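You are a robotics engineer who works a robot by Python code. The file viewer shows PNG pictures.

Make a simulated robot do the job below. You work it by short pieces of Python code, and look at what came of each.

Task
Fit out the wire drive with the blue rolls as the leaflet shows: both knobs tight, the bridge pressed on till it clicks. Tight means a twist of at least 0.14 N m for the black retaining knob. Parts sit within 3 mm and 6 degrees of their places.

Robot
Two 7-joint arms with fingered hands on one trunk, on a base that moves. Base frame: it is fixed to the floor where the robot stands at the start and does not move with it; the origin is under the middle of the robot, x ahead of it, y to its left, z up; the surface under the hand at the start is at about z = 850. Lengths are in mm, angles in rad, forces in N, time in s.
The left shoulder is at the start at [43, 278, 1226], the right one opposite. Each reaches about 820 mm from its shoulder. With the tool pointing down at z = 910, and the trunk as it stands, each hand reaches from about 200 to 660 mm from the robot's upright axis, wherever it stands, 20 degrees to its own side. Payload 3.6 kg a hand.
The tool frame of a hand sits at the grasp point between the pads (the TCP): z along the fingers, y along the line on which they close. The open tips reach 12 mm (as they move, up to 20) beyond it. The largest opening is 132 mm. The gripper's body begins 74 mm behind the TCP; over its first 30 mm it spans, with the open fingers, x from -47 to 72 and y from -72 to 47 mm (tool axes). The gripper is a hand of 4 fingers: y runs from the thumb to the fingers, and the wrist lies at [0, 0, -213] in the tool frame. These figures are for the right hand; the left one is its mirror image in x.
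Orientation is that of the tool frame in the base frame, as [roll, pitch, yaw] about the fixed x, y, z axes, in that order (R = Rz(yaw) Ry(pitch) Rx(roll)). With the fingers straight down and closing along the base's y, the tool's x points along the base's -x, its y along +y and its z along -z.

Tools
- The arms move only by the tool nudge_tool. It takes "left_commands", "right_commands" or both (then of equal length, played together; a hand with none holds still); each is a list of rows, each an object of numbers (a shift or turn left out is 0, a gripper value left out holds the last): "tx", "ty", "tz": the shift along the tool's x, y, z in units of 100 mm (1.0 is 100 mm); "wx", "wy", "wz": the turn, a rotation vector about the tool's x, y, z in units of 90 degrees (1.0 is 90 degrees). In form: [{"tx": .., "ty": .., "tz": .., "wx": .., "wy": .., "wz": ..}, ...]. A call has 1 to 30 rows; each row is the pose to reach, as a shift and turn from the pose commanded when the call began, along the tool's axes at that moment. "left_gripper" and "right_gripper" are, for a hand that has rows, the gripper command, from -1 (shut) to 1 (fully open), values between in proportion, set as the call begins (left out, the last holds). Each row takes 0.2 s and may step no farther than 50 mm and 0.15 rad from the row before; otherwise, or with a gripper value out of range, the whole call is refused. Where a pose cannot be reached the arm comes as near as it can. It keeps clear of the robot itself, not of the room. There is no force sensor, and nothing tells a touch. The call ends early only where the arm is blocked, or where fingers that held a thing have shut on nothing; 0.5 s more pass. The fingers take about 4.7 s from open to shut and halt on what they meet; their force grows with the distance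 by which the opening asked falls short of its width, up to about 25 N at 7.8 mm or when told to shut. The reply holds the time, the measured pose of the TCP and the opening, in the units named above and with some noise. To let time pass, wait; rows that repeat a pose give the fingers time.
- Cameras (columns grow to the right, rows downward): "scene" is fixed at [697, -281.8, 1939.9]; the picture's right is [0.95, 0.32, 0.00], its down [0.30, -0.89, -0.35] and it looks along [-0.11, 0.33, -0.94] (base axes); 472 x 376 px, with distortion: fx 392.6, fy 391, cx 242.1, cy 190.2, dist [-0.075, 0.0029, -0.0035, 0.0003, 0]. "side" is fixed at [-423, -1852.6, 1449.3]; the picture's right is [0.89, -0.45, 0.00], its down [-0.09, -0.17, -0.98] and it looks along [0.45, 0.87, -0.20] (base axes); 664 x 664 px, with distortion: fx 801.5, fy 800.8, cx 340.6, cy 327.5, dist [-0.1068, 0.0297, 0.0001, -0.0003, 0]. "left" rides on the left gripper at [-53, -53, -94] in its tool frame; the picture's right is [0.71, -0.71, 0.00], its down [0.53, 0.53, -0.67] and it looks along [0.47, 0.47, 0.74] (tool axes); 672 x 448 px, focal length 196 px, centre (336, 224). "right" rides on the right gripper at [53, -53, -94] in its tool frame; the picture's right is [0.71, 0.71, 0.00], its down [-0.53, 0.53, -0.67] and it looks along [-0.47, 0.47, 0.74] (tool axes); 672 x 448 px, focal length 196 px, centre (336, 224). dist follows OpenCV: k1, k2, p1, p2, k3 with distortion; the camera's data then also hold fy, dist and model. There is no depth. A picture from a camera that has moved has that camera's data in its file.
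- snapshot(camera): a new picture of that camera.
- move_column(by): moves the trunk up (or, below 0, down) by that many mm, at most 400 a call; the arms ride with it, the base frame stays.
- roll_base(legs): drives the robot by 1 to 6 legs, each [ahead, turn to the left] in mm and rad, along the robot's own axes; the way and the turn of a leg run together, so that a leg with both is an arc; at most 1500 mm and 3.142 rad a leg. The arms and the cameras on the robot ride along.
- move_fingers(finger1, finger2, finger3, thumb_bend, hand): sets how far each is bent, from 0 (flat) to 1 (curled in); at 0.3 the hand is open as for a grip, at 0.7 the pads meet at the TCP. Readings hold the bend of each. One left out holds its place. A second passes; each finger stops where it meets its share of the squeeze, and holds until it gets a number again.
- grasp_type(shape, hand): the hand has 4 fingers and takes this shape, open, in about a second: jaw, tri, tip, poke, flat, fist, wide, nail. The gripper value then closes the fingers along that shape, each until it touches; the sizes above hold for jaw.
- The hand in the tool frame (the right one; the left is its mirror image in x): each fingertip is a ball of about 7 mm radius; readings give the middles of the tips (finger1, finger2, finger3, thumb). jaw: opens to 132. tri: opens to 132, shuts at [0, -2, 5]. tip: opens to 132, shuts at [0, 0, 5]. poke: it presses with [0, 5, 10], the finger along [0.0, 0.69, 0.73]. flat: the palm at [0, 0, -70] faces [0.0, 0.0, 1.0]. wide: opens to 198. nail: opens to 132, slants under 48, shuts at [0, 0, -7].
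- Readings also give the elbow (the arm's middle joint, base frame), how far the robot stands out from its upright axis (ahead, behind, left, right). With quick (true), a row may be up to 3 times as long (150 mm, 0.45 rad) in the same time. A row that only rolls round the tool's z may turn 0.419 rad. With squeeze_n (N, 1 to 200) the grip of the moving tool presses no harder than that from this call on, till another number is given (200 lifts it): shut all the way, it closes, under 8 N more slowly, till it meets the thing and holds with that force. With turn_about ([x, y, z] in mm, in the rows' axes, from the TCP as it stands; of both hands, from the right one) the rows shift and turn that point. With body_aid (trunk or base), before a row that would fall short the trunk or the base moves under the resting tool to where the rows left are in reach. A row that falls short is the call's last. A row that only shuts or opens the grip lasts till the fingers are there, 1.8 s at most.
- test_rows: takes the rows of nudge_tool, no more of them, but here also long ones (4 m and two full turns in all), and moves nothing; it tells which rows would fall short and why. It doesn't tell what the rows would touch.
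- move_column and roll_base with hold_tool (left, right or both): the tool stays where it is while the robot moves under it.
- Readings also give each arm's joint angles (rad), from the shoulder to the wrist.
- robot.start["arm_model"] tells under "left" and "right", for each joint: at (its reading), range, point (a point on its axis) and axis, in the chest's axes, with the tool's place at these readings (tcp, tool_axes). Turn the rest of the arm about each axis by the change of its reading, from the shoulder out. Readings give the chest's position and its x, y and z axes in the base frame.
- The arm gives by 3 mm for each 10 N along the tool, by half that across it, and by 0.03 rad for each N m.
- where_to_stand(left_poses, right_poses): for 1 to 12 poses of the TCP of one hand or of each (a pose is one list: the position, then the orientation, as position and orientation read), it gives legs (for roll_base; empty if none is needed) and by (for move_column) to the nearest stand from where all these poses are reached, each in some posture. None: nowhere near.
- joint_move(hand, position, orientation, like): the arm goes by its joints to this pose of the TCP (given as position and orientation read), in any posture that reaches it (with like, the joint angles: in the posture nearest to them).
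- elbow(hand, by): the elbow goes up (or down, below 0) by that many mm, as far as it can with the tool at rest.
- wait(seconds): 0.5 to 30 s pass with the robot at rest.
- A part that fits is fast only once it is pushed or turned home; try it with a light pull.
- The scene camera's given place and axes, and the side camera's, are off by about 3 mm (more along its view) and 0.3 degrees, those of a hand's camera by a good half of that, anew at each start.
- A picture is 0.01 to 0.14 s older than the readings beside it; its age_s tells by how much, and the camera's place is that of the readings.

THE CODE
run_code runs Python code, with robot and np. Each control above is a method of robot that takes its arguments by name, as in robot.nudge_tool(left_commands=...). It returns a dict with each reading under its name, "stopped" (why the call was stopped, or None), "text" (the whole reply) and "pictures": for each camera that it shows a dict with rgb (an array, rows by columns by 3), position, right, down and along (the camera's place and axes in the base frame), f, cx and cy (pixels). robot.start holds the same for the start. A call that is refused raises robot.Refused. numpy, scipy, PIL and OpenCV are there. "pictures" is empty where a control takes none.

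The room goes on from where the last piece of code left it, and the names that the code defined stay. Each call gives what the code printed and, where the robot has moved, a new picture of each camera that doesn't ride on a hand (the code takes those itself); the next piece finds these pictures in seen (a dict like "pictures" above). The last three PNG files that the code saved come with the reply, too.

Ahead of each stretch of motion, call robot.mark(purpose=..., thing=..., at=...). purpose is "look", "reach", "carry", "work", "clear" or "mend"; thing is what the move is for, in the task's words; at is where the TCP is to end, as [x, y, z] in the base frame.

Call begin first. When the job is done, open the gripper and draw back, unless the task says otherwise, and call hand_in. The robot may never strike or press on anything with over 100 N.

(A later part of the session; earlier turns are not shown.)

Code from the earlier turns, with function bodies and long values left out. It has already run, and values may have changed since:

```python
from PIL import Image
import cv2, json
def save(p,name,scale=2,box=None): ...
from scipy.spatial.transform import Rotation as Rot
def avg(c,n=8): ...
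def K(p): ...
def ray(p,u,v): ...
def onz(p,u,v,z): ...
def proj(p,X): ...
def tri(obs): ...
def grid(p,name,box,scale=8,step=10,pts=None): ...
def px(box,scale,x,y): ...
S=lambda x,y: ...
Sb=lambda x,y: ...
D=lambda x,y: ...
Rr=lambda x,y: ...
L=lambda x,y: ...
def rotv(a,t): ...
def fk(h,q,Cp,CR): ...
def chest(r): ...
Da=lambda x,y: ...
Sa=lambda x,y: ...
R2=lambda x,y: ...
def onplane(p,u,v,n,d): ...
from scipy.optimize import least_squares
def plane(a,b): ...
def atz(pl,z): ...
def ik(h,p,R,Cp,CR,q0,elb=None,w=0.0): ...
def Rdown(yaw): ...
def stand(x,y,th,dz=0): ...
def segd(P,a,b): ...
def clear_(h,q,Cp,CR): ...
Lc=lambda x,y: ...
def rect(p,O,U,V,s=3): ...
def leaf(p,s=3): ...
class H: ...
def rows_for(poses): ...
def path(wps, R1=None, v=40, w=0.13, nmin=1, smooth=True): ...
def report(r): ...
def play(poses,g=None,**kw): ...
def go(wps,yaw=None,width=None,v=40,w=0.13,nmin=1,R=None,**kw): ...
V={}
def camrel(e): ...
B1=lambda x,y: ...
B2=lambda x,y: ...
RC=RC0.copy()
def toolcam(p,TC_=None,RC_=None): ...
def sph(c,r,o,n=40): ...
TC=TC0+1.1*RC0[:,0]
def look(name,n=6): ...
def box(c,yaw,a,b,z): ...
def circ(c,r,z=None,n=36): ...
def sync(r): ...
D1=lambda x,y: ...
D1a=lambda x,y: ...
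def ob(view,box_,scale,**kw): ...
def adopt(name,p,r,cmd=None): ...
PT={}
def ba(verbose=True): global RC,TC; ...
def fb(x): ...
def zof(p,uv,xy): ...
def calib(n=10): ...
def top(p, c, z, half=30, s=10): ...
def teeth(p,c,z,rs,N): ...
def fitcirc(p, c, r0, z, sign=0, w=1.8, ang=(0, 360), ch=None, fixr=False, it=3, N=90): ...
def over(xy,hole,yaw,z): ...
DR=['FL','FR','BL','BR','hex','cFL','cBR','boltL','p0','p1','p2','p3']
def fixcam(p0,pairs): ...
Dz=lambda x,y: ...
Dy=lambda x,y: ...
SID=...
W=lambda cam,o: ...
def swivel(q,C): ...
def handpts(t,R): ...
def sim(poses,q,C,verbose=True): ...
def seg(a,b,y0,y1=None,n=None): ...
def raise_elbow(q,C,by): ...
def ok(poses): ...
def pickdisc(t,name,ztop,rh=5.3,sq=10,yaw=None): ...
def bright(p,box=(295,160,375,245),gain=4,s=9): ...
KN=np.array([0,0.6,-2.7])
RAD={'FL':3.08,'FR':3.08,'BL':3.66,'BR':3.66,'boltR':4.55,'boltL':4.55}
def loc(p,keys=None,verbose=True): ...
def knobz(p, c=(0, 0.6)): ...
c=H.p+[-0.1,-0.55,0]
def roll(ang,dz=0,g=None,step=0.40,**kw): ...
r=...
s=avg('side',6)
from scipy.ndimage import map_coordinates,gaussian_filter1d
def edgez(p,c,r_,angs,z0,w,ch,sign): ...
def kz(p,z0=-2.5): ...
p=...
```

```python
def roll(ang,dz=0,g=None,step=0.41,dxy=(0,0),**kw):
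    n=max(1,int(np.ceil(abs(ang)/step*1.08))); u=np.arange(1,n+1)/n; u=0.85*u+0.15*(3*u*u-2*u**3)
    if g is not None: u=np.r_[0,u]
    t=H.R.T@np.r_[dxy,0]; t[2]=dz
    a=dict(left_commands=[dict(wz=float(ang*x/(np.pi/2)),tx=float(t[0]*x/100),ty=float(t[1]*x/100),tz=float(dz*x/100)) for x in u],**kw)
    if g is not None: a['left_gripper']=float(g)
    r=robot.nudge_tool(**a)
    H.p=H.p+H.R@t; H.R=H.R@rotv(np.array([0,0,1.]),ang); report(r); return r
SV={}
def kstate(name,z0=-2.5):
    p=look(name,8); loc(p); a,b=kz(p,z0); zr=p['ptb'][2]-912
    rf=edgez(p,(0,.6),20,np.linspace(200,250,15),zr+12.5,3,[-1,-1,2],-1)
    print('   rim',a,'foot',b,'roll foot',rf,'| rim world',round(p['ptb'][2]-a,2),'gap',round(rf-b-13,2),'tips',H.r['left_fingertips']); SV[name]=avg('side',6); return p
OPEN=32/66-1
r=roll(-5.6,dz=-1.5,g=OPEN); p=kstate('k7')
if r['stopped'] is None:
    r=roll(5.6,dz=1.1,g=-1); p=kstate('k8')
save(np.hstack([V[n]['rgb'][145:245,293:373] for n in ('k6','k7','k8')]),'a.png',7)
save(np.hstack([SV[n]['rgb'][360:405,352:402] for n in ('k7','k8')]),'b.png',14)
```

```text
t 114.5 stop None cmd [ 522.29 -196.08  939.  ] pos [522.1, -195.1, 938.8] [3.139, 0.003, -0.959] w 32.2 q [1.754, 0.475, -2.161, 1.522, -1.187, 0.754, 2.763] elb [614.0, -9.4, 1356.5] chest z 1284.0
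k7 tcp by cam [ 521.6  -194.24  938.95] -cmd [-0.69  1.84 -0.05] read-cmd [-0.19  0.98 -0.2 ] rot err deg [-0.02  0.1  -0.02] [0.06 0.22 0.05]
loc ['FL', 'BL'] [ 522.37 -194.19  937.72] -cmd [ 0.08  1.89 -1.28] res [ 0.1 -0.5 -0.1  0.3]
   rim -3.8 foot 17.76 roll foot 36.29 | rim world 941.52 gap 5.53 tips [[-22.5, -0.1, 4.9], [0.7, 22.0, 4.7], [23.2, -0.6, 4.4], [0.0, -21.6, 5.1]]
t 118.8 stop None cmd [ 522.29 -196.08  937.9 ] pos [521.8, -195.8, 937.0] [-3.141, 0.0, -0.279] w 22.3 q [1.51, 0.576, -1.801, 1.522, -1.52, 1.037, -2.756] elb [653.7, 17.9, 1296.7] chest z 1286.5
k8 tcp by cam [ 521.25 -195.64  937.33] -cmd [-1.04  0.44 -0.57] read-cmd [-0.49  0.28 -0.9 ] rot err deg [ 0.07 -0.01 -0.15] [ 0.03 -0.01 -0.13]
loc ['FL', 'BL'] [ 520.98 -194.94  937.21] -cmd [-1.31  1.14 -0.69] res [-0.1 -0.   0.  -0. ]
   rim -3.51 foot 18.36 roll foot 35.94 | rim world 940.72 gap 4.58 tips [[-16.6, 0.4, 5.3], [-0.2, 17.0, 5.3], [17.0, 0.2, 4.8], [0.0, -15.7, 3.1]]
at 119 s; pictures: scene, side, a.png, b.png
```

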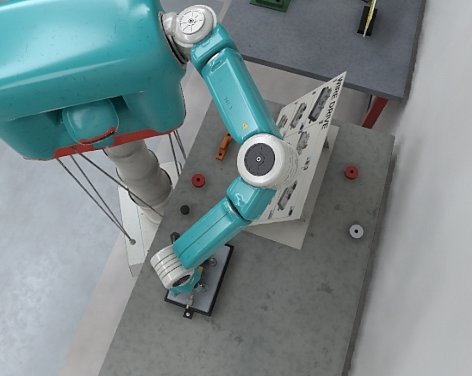

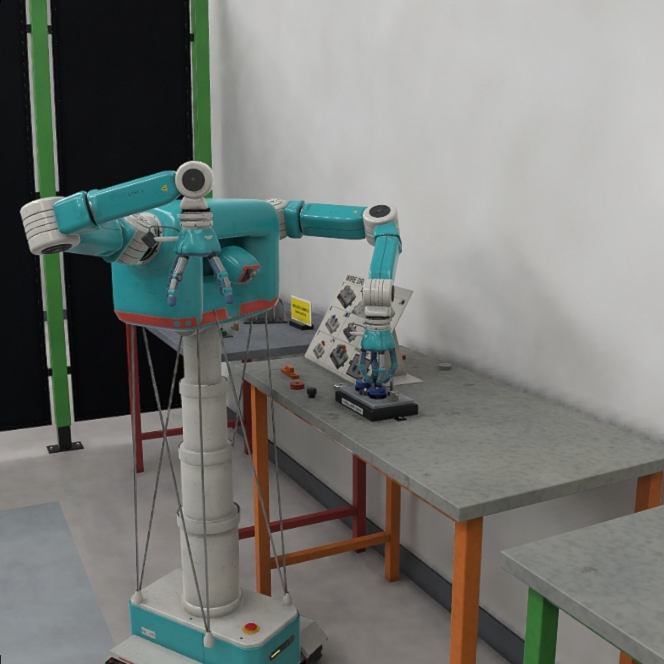

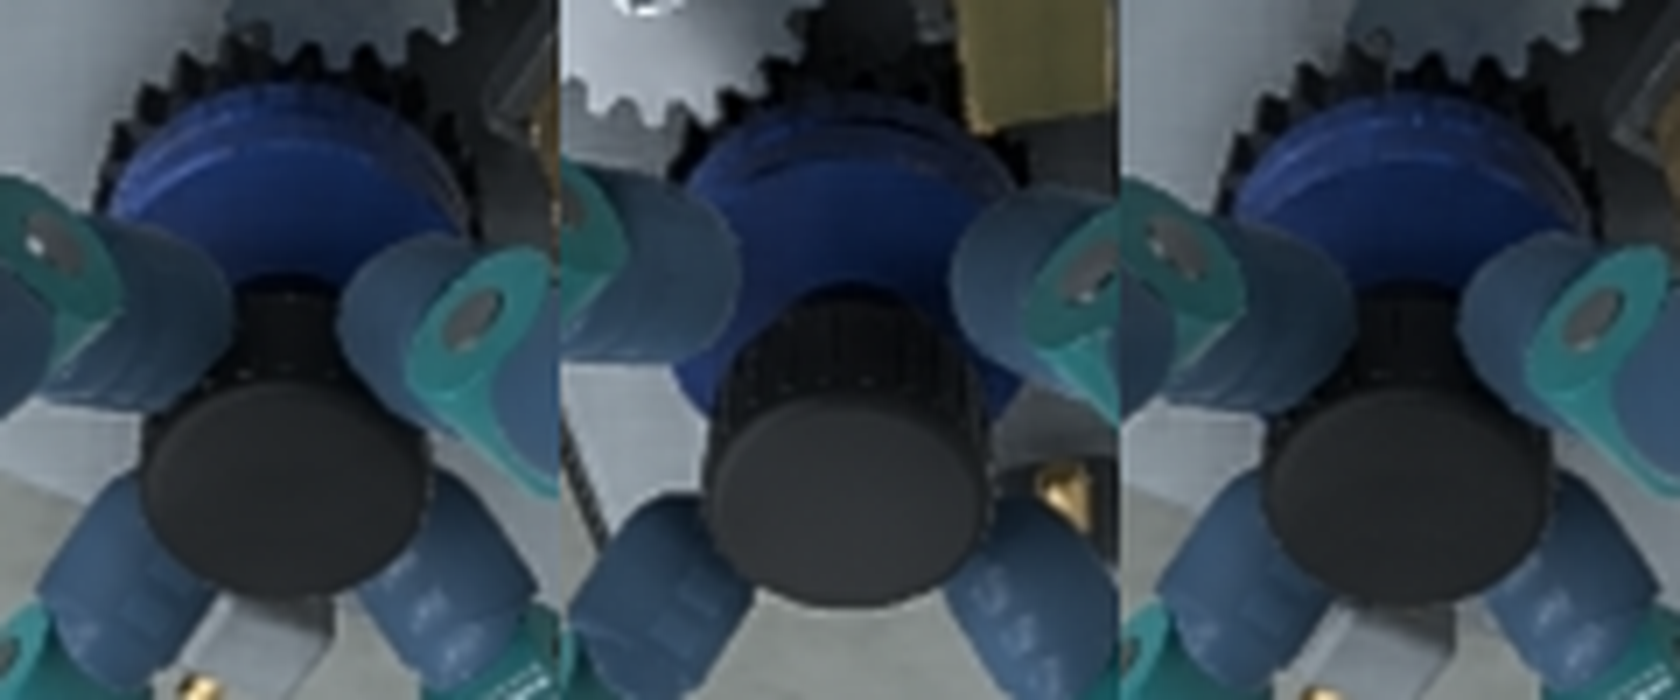

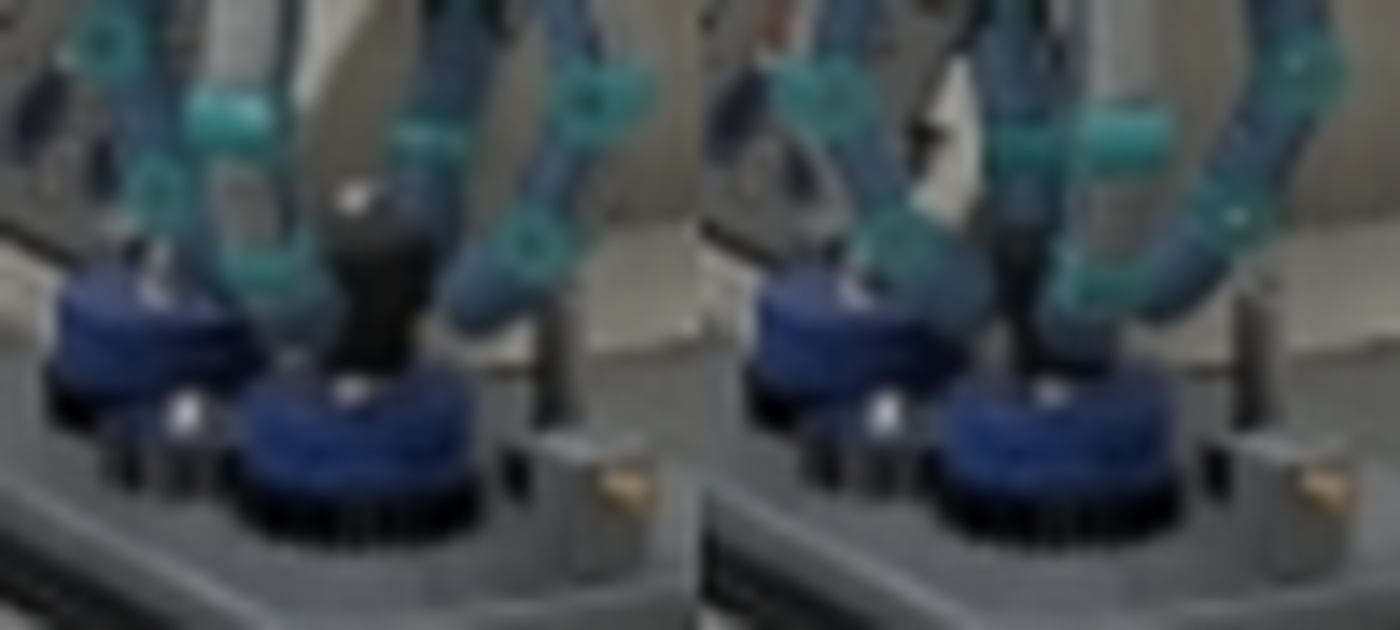

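```python
names=[]
for i,(up,z0) in enumerate(((1.1,-2.4),(1.1,-1.3),(0.5,-0.8))):
    r=roll(-5.6,dz=-up,g=OPEN,dxy=(0.1,-0.6) if i==0 else (0,0))
    if r['stopped']: break
    r=roll(5.6,dz=1.1,g=-1,squeeze_n=8); n='k%d'%(9+i); p=kstate(n,z0); names.append(n)
    if r['stopped']: break
save(np.hstack([V[n]['rgb'][145:245,293:373] for n in names]),'a.png',7)
save(np.hstack([SV[n]['rgb'][360:405,352:402] for n in names]),'b.png',11)
```

```text
t 123.1 stop None cmd [ 522.39 -196.68  939.  ] pos [523.2, -195.9, 938.9] [3.139, -0.001, -0.957] w 31.9 q [1.731, 0.485, -2.129, 1.517, -1.222, 0.78, 2.777] elb [613.4, -4.6, 1348.8] chest z 1286.1
t 127.4 stop None cmd [ 522.39 -196.68  937.9 ] pos [522.0, -195.4, 937.6] [-3.141, 0.005, -0.278] w 22.3 q [1.506, 0.579, -1.792, 1.515, -1.51, 1.044, -2.766] elb [651.1, 18.3, 1299.0] chest z 1286.3
k9 tcp by cam [ 521.14 -195.14  937.5 ] -cmd [-1.25  1.54 -0.4 ] read-cmd [-0.39  1.28 -0.3 ] rot err deg [0.29 0.28 0.08] [ 0.11  0.27 -0.07]
loc ['FL', 'BL'] [ 522.09 -195.09  937.52] -cmd [-0.3   1.59 -0.38] res [ 0.1  0.1 -0.  -0.1]
   rim -1.43 foot 20.66 roll foot 36.81 | rim world 938.95 gap 3.15 tips [[-17.6, 0.6, 5.6], [0.0, 18.2, 4.6], [17.6, -0.2, 5.7], [0.3, -16.4, 4.9]]
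t 131.7 stop None cmd [ 522.39 -196.68  939.  ] pos [523.3, -196.7, 939.2] [3.138, 0.0, -0.957] w 31.8 q [1.738, 0.482, -2.138, 1.517, -1.211, 0.771, 2.773] elb [617.5, -6.2, 1352.0] chest z 1286.1
t 136.0 stop None cmd [ 522.39 -196.68  937.9 ] pos [522.8, -196.0, 937.5] [-3.14, 0.002, -0.279] w 22.3 q [1.51, 0.576, -1.801, 1.515, -1.511, 1.038, -2.765] elb [652.0, 18.1, 1299.0] chest z 1286.6
k10 tcp by cam [ 522.86 -196.45  936.49] -cmd [ 0.46  0.23 -1.41] read-cmd [ 0.41  0.68 -0.4 ] rot err deg [ 0.25  0.05 -0.14] [ 0.12  0.09 -0.13]
loc ['FL', 'BL'] [ 521.81 -195.39  936.77] -cmd [-0.58  1.29 -1.13] res [ 0.  -0.  -0.1 -0.1]
   rim -1.13 foot 21.11 roll foot 36.59 | rim world 937.9 gap 2.48 tips [[-17.1, -0.7, 4.7], [-0.5, 17.5, 4.6], [17.4, 0.3, 5.1], [0.1, -16.4, 4.9]]
t 140.3 stop None cmd [ 522.39 -196.68  938.4 ] pos [523.1, -196.6, 938.8] [-3.142, -0.001, -0.956] w 31.4 q [1.726, 0.489, -2.119, 1.517, -1.236, 0.787, 2.786] elb [617.0, -4.2, 1350.2] chest z 1286.3
t 144.6 stop None cmd [ 522.39 -196.68  937.3 ] pos [522.4, -198.3, 937.4] [-3.14, 0.003, -0.27] w 22.3 q [1.506, 0.572, -1.803, 1.51, -1.513, 1.033, -2.758] elb [649.5, 18.1, 1298.5] chest z 1288.6
k11 tcp by cam [ 522.56 -196.14  936.04] -cmd [ 0.17  0.54 -1.26] read-cmd [ 0.01 -1.62  0.1 ] rot err deg [0.07 0.14 0.34] [0.13 0.14 0.39]
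loc ['FL', 'BL'] [ 522.02 -196.06  937.02] -cmd [-0.38  0.62 -0.28] res [-0.1 -0.   0.1 -0. ]
   rim 0.78 foot 23.36 roll foot 38.62 | rim world 936.24 gap 2.26 tips [[-17.5, 0.1, 5.3], [0.0, 16.6, 4.7], [15.5, -0.4, 5.4], [0.4, -17.1, 5.0]]
at 145 s; pictures: scene, side, a.png, b.png
```

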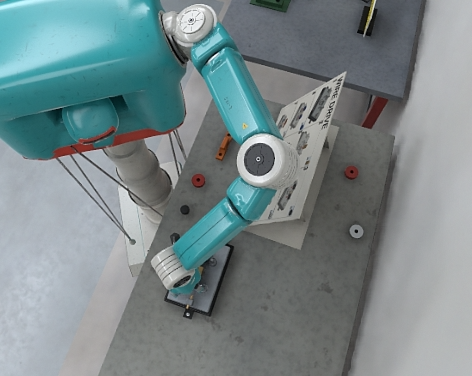

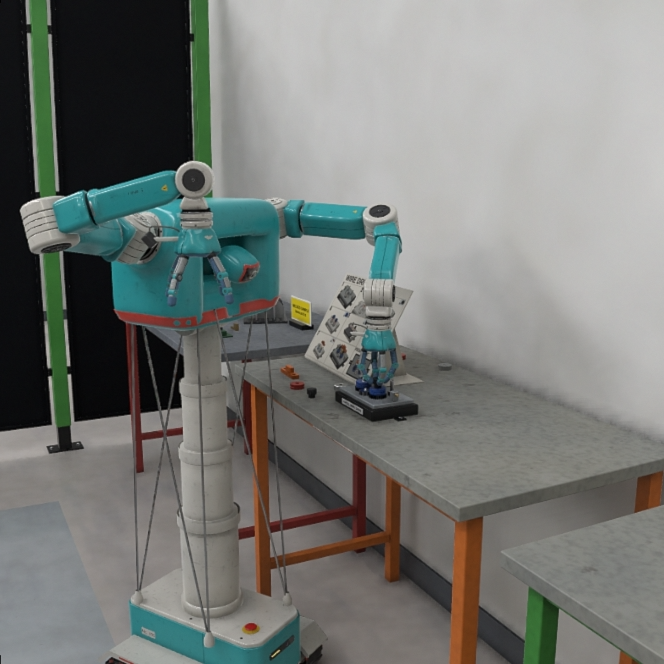

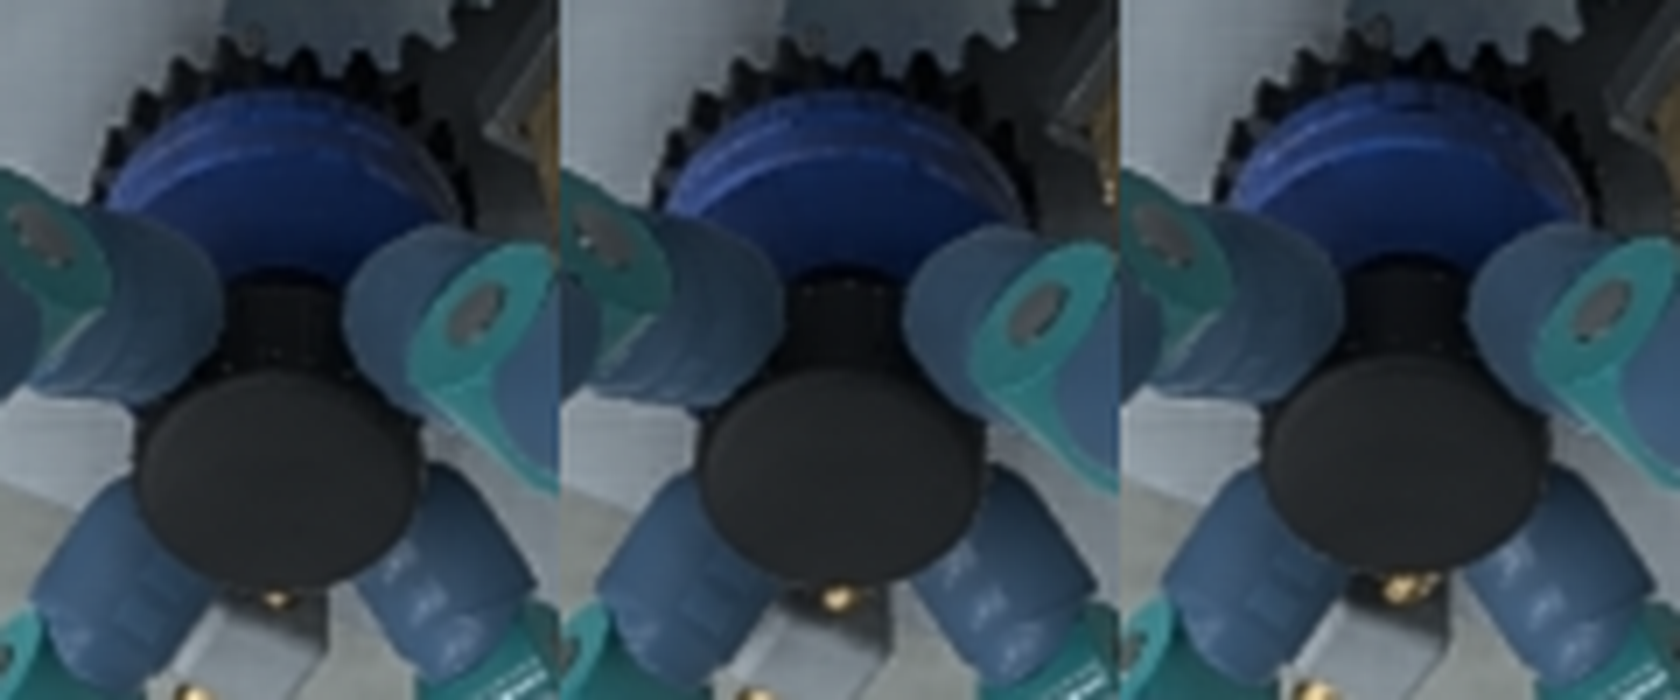

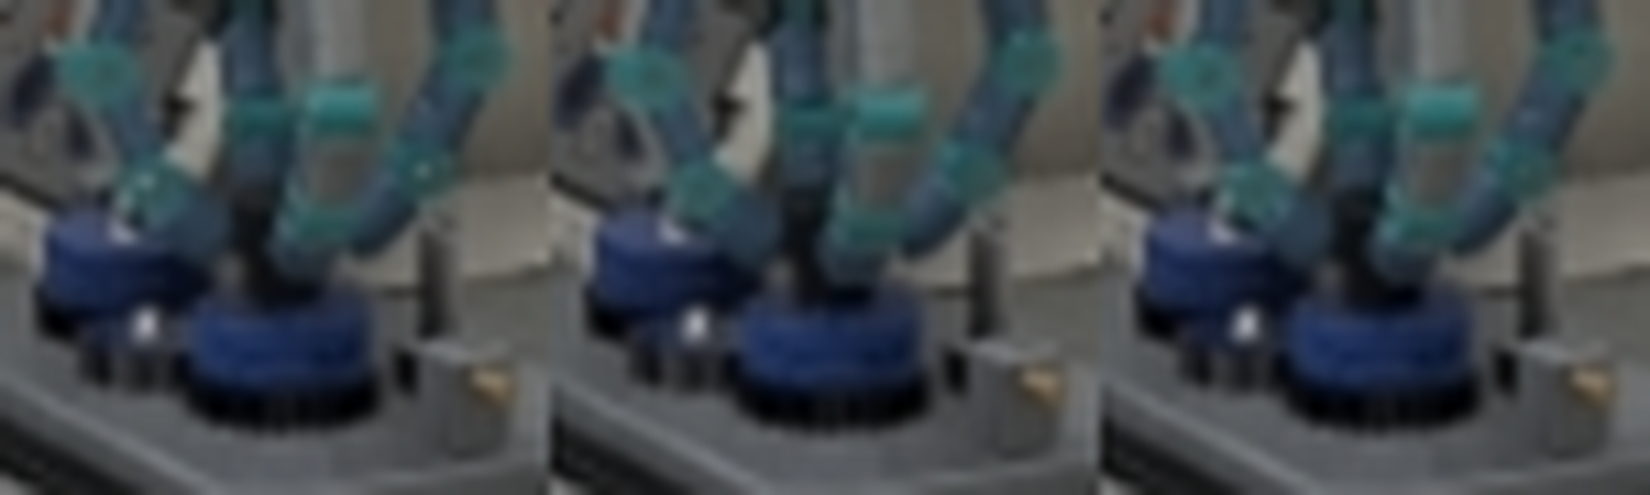

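```python
def relpose(pa,pb,verbose=False):
    # pose of hand in picture b relative to a, from table-top and plate texture
    ga,gb=[cv2.cvtColor(p['rgb'],cv2.COLOR_RGB2GRAY).astype(np.float32) for p in (pa,pb)]
    hp=lambda g:cv2.GaussianBlur(g,(0,0),1.0)-cv2.GaussianBlur(g,(0,0),5)
    ga,gb=hp(ga),hp(gb)
    vv,uu=np.mgrid[6:442:2,6:666:2]; uu=uu.ravel();vv=vv.ravel()
    m=~((vv>150)&(np.abs(uu-334)<150+np.maximum(0,vv-300)*0.4))
    uu,vv=uu[m],vv[m]
    d=((uu-335.5)/195.7)[:,None]*pa['right']+((vv-223.5)/195.7)[:,None]*pa['down']+pa['along']; o=pa['position']
    def hit(z): return o+d*((z-o[2])/np.minimum(d[:,2],-1e-3))[:,None]
    Xp,Xt,Xf,Xh=hit(889),hit(850),hit(0),hit(930)
    ins=lambda X,x0,x1,y0,y1:(X[:,0]>x0)&(X[:,0]<x1)&(X[:,1]>y0)&(X[:,1]<y1)
    onp=ins(Xp,474,602,-258,-62); ont=ins(Xt,368,978,-770,440)&~onp
    X=np.where(onp[:,None],Xp,np.where(ont[:,None],Xt,Xf))
    use=~(ins(Xp,485,590,-228,-92)|ins(Xh,495,590,-260,-60))&(np.linalg.norm(X-o,axis=1)<6000)&((X[:,0]<980))
    gx=np.hypot(cv2.Sobel(ga,-1,1,0),cv2.Sobel(ga,-1,0,1))[vv,uu]; use&=gx>np.percentile(gx[use],70)
    X=X[use]; Ia=ga[vv[use],uu[use]]
    Rt=pa.get('Rtb',pa['Rt']); pt=pa.get('ptb',pa['pt']); dR=pb['cmdR']@pa['cmdR'].T; dp=pb['cmd']-pa['cmd']
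    def f(x):
        R=Rot.from_rotvec(x[3:]/200).as_matrix()@dR@Rt; c=(X-(pt+dp+x[:3]+R@TC))@(R@RC)
        return map_coordinates(gb,[195.7*c[:,1]/c[:,2]+223.5,195.7*c[:,0]/c[:,2]+335.5],order=1,mode='nearest').astype(float)-Ia
    def J(x): return np.array([(f(x+e*0.1)-f(x-e*0.1))/0.2 for e in np.eye(6)]).T
    o_=least_squares(f,np.zeros(6),J,loss='cauchy',f_scale=1.0)
    return o_.x[:3],np.degrees(o_.x[3:]/200)
for n in ('k6','k8','k9','k11'): print(n,*relpose(V['k10'],V[n]))
def ribs(p,zt):
    # unrolled head of the knob, tool azimuth 185..265
    a=np.radians(np.arange(185,265,0.125)); z=np.arange(zt-1,zt+15,0.06)
    A,Z=np.meshgrid(a,z); X=np.c_[12.9*np.cos(A).ravel(),0.6+12.9*np.sin(A).ravel(),Z.ravel()]
    uv=proj(toolcam(p),X).reshape(len(z),len(a),2).astype(np.float32)
    return np.clip(cv2.remap(p['rgb'].astype(np.float32),uv[...,0],uv[...,1],cv2.INTER_CUBIC)*6,0,255).astype(np.uint8)
Image.fromarray(np.hstack([bright(V[n],gain=5,s=7) for n in ('k9','k10','k11')])).save('a.png')
sd=dict(SID,rgb=SV['k11']['rgb']); sd['rgb']=np.clip(sd['rgb']*2.0,0,255).astype(np.uint8); grid(sd,'b.png',(355,365,400,402),22,pts=np.vstack([circ(PT['FR'],19.8,912.3),circ(PT['FR'],9,912.3)]))
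```

```text
k6 [-0.38 -0.3   2.75] [-0.35 -0.07 -0.01]
k8 [-0.73 -0.17  0.63] [-0.19 -0.11  0.05]
k9 [0.18 0.4  0.92] [0.01 0.23 0.14]
k11 [ 0.1  -0.59  1.2 ] [-0.12  0.1   0.52]
at 145 s; pictures: a.png, b.png
```

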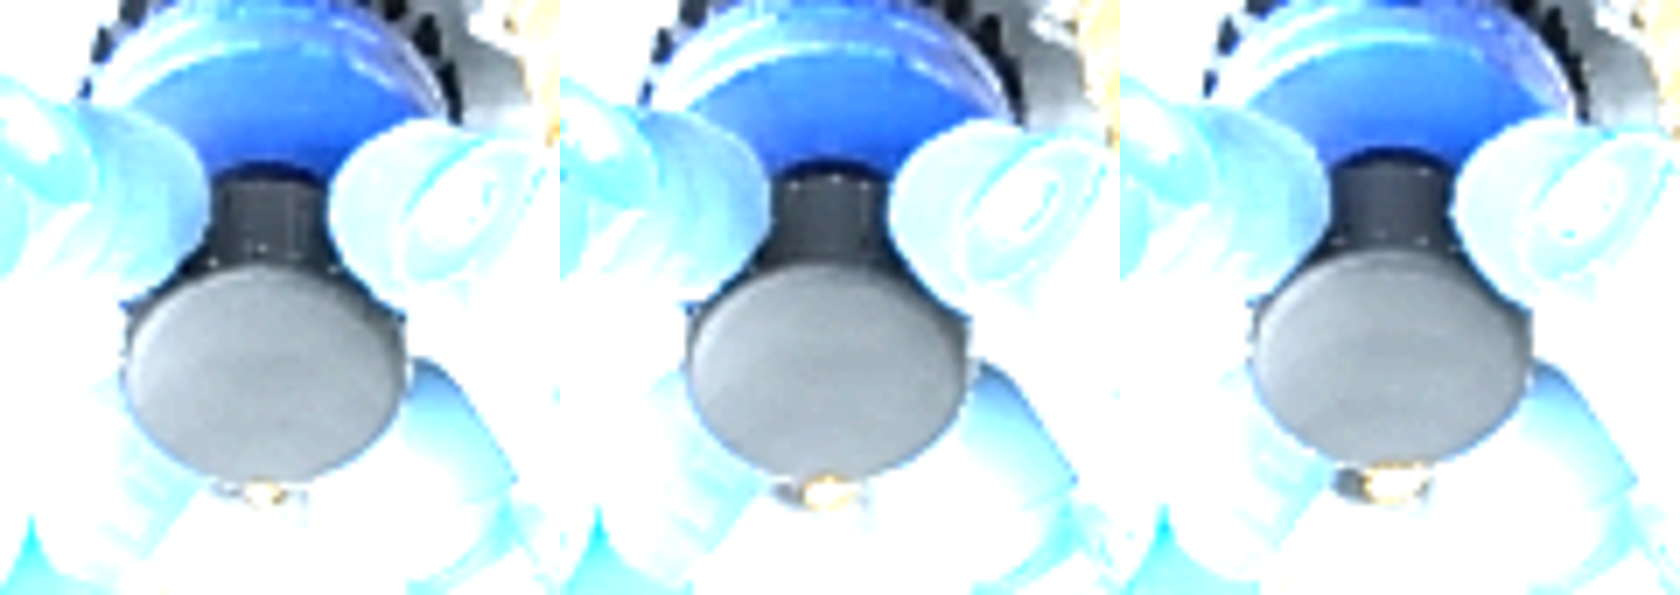

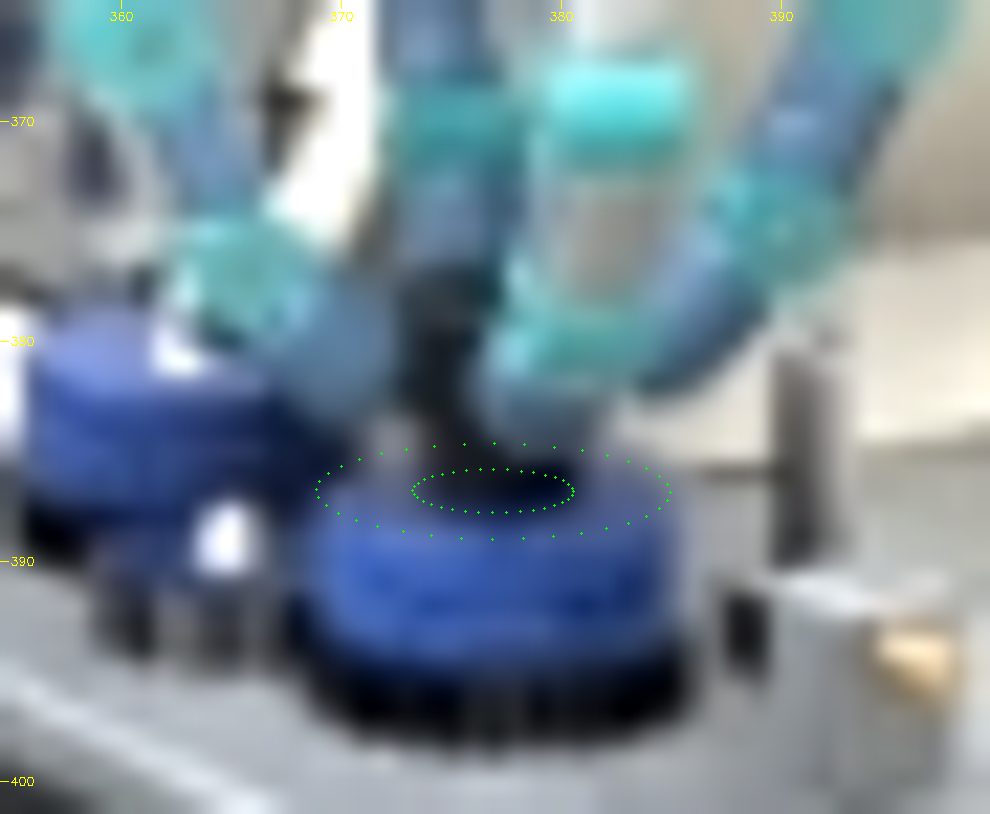

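```python
r=roll(0.14,g=-1,squeeze_n=13,step=0.06)
p=kstate('k12',0.8)
print(relpose(V['k10'],V['k12']),relpose(V['k11'],V['k12']))
Image.fromarray(np.hstack([bright(V[n],(310,170,358,215),gain=5,s=16) for n in ('k11','k12')])).save('a.png')
```

```text
t 145.9 stop None cmd [ 522.39 -196.68  937.3 ] pos [522.3, -198.1, 937.2] [3.141, 0.002, -0.401] w 22.3 q [1.503, 0.572, -1.798, 1.508, -1.515, 1.037, -2.889] elb [651.2, 16.2, 1296.2] chest z 1288.6
k12 tcp by cam [ 521.22 -195.68  937.17] -cmd [-1.17  0.99 -0.13] read-cmd [-0.09 -1.42 -0.1 ] rot err deg [0.09 0.26 1.02] [0.01 0.12 0.9 ]
loc ['FL', 'BL'] [ 521.81 -195.93  937.28] -cmd [-0.58  0.75 -0.02] res [-0.1  0.1  0.1 -0.1]
   rim 0.63 foot 23.11 roll foot 38.21 | rim world 936.65 gap 2.1 tips [[-17.2, 0.5, 5.2], [0.4, 14.8, 4.5], [15.5, -0.4, 5.4], [-0.5, -17.7, 4.6]]
(array([-0.08, -0.48,  1.14]), array([-0.07,  0.18,  1.16])) (array([-0.25,  0.18, -0.08]), array([0.03, 0.06, 0.63]))
at 146 s; pictures: scene, side, a.png
```

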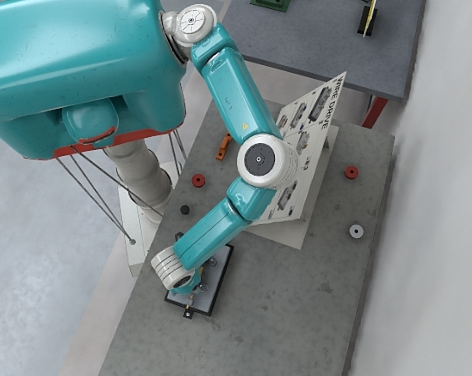

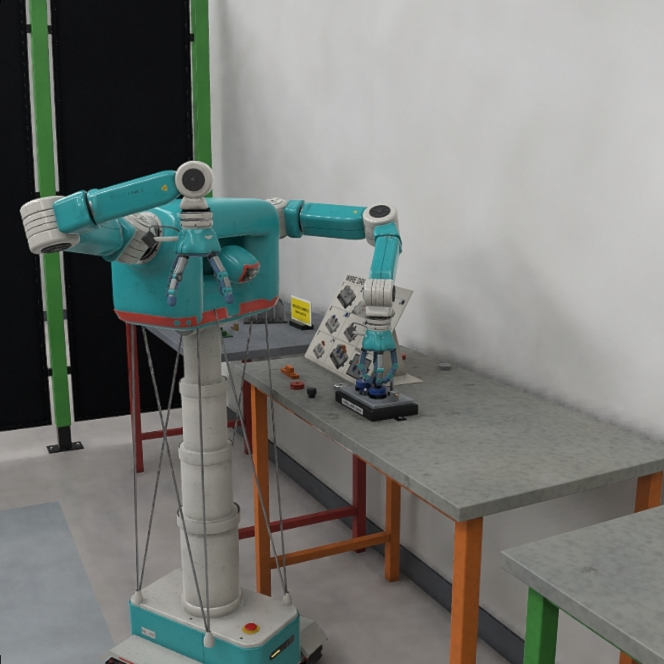

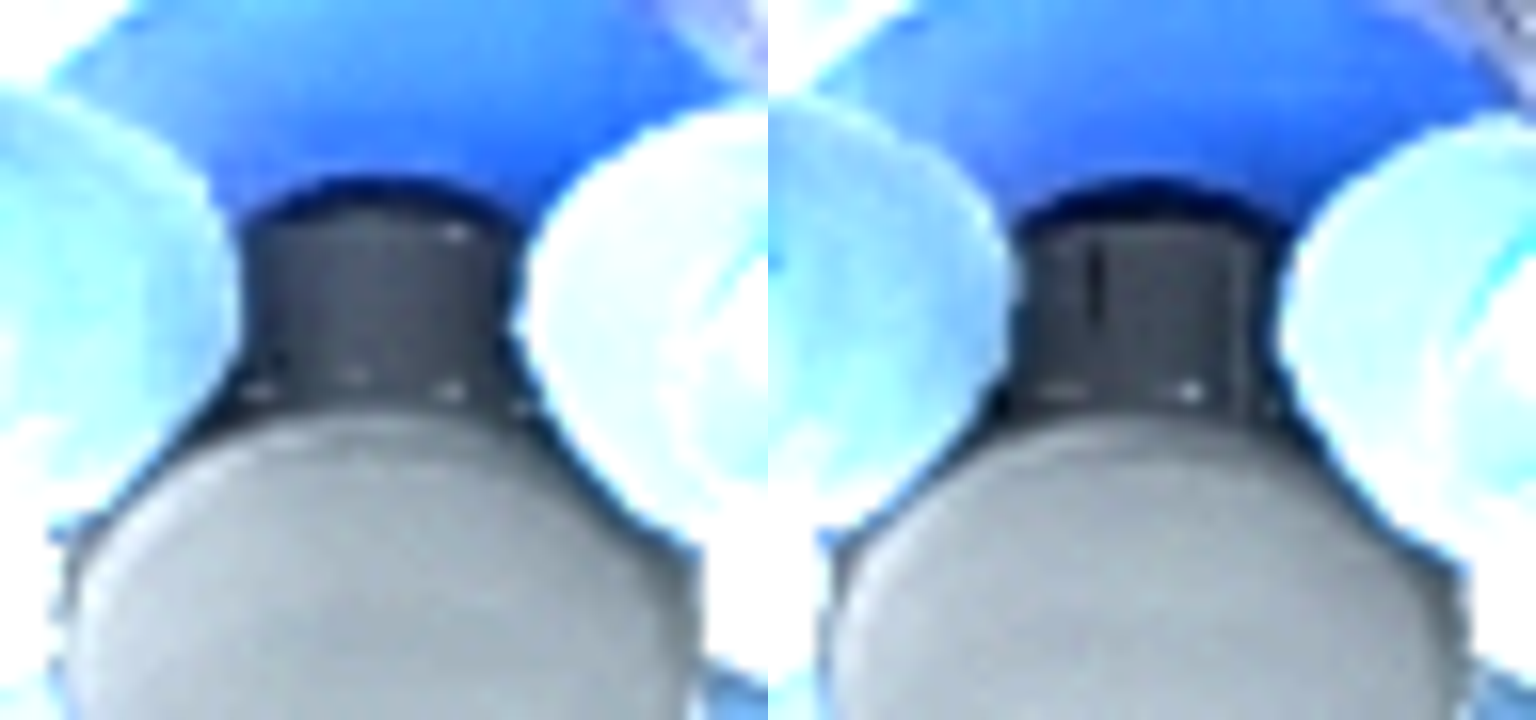

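```python
k1=PT['knob1']
robot.mark(purpose='clear',thing='black retaining knob',at=[522,-196,970])
r=play([(H.p,H.R)],g=38/66-1)
p=kstate('k13',0.8); print('spring back',relpose(V['k12'],V['k13']))
save(p['rgb'][130:260,270:400],'b.png',7)
robot.mark(purpose='reach',thing='black retaining knob',at=[float(k1[0]),float(k1[1]),872])
poses=path([H.p+[0,0,38],[455,-50,965],[k1[0],k1[1]-2,920],[k1[0],k1[1],892]],Rdown(np.radians(135)),v=35,w=0.145)
print(len(poses)); q=sim(poses,H.r['left_joint angles'],chest(H.r),False)
if ok(poses+[([k1[0],k1[1],872],poses[-1][1])]):
    r=play(poses)
    p=look('m1'); grid(p,'a.png',(280,140,390,250),9,pts=circ(k1,12.85,871.4)); print(fitcirc(p,k1,12.85,871.4,1,w=2.5,ang=(0,180)))
```

```text
t 147.3 stop None cmd [ 522.39 -196.68  937.3 ] pos [522.7, -196.5, 937.4] [3.141, 0.005, -0.413] w 37.9 q [1.503, 0.574, -1.798, 1.511, -1.515, 1.037, -2.901] elb [651.2, 16.2, 1296.2] chest z 1288.6
k13 tcp by cam [ 521.64 -195.22  937.59] -cmd [-0.75  1.45  0.29] read-cmd [0.31 0.18 0.1 ] rot err deg [0.24 0.26 0.21] [0.08 0.28 0.21]
loc ['FL', 'BL'] [ 521.75 -195.35  937.25] -cmd [-0.64  1.33 -0.05] res [-0.1  0.1  0.1 -0.1]
   rim -0.14 foot 22.02 roll foot 36.63 | rim world 937.39 gap 1.61 tips [[-25.5, 0.1, 4.8], [0.2, 26.0, 5.7], [25.0, 0.5, 5.1], [0.3, -25.2, 5.1]]
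spring back (array([-0.1 ,  0.54, -0.05]), array([ 0.05, -0.  , -0.75]))
22
  min arm 61 hand 114 err 0.0 end [ 1.2   0.69 -1.8   2.22 -2.17  1.22  0.57] [ 685.   77. 1220.] 9 arm 61
t 152.1 stop None cmd [431.75  -1.76 892.  ] pos [432.1, -1.0, 891.9] [-3.139, 0.005, 2.354] w 37.9 q [1.255, 0.681, -1.836, 2.239, -2.157, 1.19, 0.613] elb [684.4, 69.4, 1228.3] chest z 1285.0
m1 tcp by cam [431.26  -1.16 891.25] -cmd [-0.49  0.6  -0.75] read-cmd [ 0.35  0.76 -0.1 ] rot err deg [-0.19 -0.18  0.1 ] [-0.31 -0.1  -0.13]
(array([431.38,  -1.56, 871.4 ]), np.float64(12.82), 0.01, 90)
at 152 s; pictures: scene, side, b.png, a.png
```

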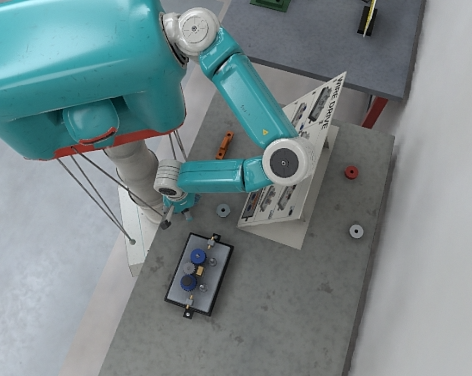

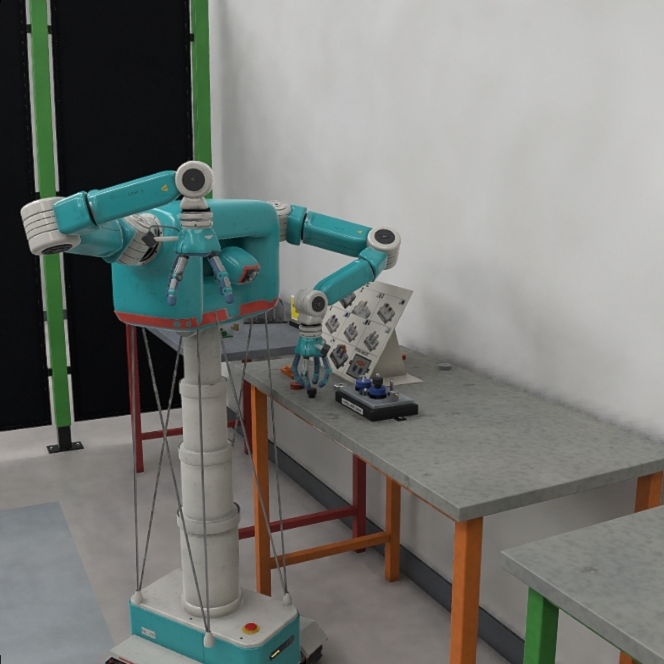

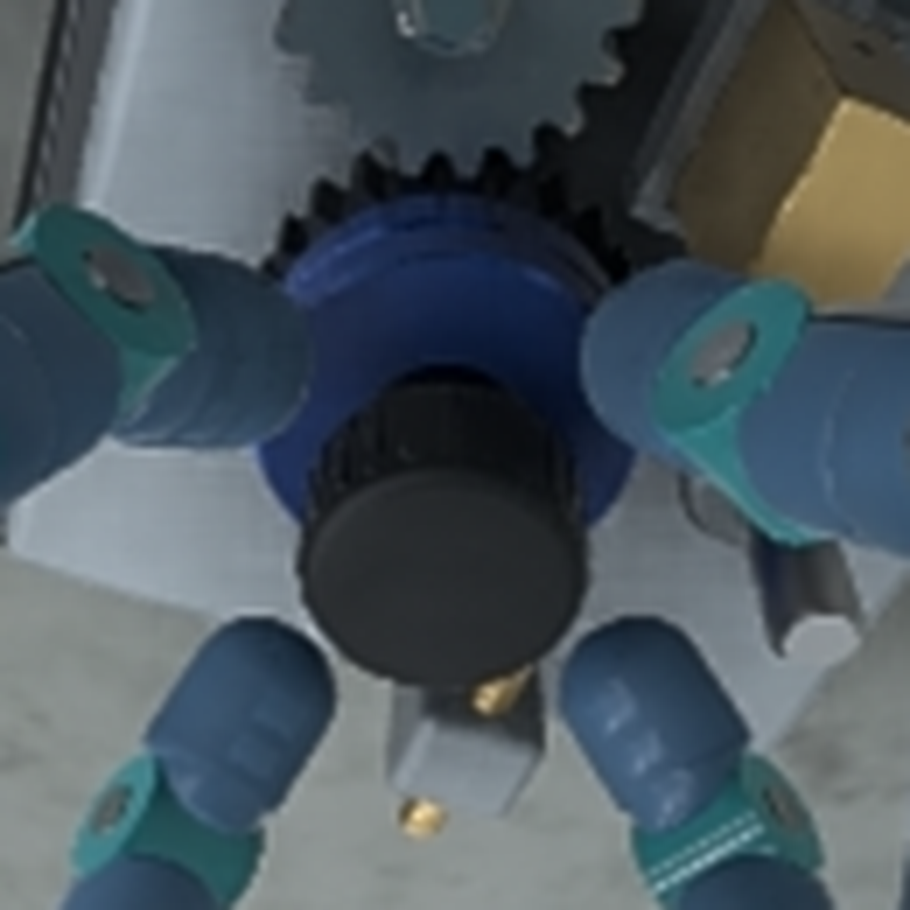

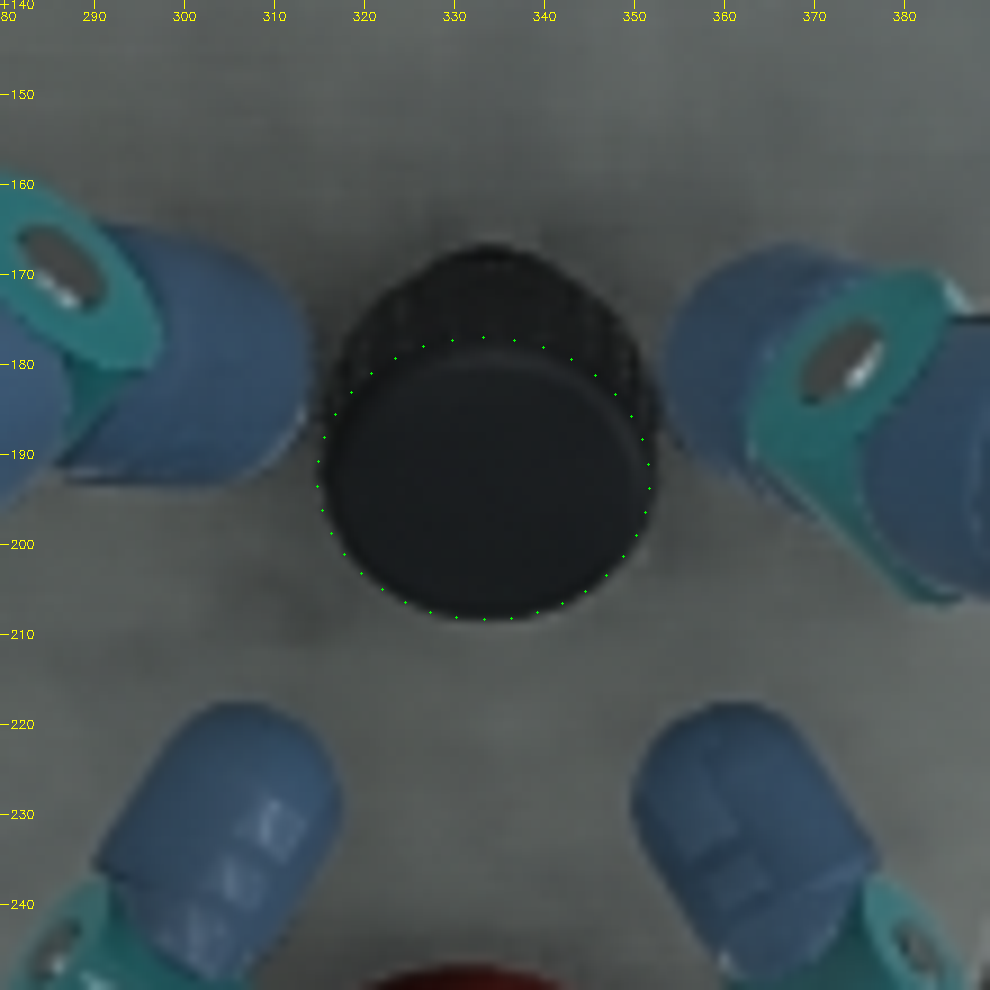

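```python
for v in ('k4','k6','k12'):
    print(v,[(z,np.round(f[0][:2]-PT['FL'][:2],2),f[1]) for z in (911,913,915) for f in [fitcirc(V[v],PT['FL'],19.7,z,-1,w=2,ch=[-1,-1,2])]])
sim(seg(H.p,[431.8,-2,873],135),H.r['left_joint angles'],chest(H.r),False)
r=go([431.8,-2.0,873],v=10)
p=look('m2'); print(fitcirc(toolcam(p),[0,0],12.85,1.3,1,w=2,ang=(-45,135)))
r=play([(H.p,H.R)],g=-1,squeeze_n=10); print(r['left_fingertips'])
p=look('m3',10); print(kz(p,0))
grid(toolcam(p),'a.png',(290,160,380,250),11,pts=np.vstack([circ([0,0.6,0],12.85),circ([0,.6,22],9.3)]))
t=over(PT['FL'],KN,290,948)
poses=path([H.p+[0,0,60],[490,-85,972],t+[-2,3,20],t],Rdown(np.radians(290)),v=35,w=0.145)
print(len(poses)); q=sim(poses,H.r['left_joint angles'],chest(H.r),False)
sim(seg(t,t-[0,0,10],290,-31,20),q,chest(H.r),False); print(ok(poses))
print([np.round(a+b@[-53,-53,-94]) for a,b in poses[::2]])
```

```text
k4 [(911, array([0.24, 0.24]), np.float64(20.03)), (913, array([0.45, 0.31]), np.float64(19.71)), (915, array([0.66, 0.37]), np.float64(19.4))]
k6 [(911, array([0.27, 0.13]), np.float64(20.19)), (913, array([-0.33,  0.07]), np.float64(19.86)), (915, array([-0.93,  0.  ]), np.float64(19.53))]
k12 [(911, array([-0.06,  0.12]), np.float64(20.28)), (913, array([-0.52,  0.1 ]), np.float64(19.95)), (915, array([-0.97,  0.08]), np.float64(19.62))]
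  min arm 60 hand 107 err 0.0 end [ 1.22  0.66 -1.86  2.18 -2.19  1.16  0.59] [ 680.   70. 1216.] 11 arm 60
t 153.0 stop None cmd [431.8  -2.  873. ] pos [432.5, -1.3, 872.7] [3.14, 0.004, 2.354] w 37.9 q [1.216, 0.66, -1.854, 2.194, -2.196, 1.175, 0.602] elb [679.8, 67.4, 1214.5] chest z 1285.0
m2 tcp by cam [431.64  -0.41 871.4 ] -cmd [-0.16  1.59 -1.6 ] read-cmd [ 0.7  0.7 -0.3] rot err deg [-0.16 -0.23 -0.13] [-0.1  -0.23 -0.13]
(array([-0.12,  0.71,  1.3 ]), np.float64(12.78), 0.1, 90)
t 154.5 stop None cmd [431.8  -2.  873. ] pos [432.6, -1.4, 872.9] [3.14, 0.004, 2.354] w 20.8 q [1.216, 0.66, -1.854, 2.194, -2.196, 1.175, 0.602] elb [679.8, 67.4, 1214.5] chest z 1285.0
[[-17.2, 0.1, 5.1], [0.2, 17.1, 4.9], [15.8, -0.2, 5.3], [-0.5, -15.8, 4.6]]
m3 tcp by cam [431.75  -0.55 871.66] -cmd [-0.05  1.45 -1.34] read-cmd [ 0.8  0.6 -0.1] rot err deg [-0.19 -0.25 -0.11] [-0.1  -0.23 -0.13]
(-0.67, 21.64)
22
  min arm 49 hand 109 err 0.0 end [ 1.11  0.76 -1.32  1.86 -1.88  1.42  2.68] [ 698.  101. 1212.] -3 arm 49
  min arm 53 hand 103 err 0.0 end [ 1.47  0.75 -1.81  1.84 -1.69  1.03 -2.84] [ 687.   61. 1302.] 23 arm 130
True
[array([439., -77., 974.]), array([454., -74., 992.]), array([ 472.,  -69., 1011.]), array([ 494.,  -67., 1028.]), array([ 517.,  -66., 1040.]), array([ 537.,  -64., 1049.]), array([ 551.,  -61., 1056.]), array([ 560.,  -58., 1062.]), array([ 565.,  -57., 1064.]), array([ 565.,  -59., 1061.]), array([ 560.,  -58., 1049.])]
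at 155 s; pictures: scene, side, a.png
```

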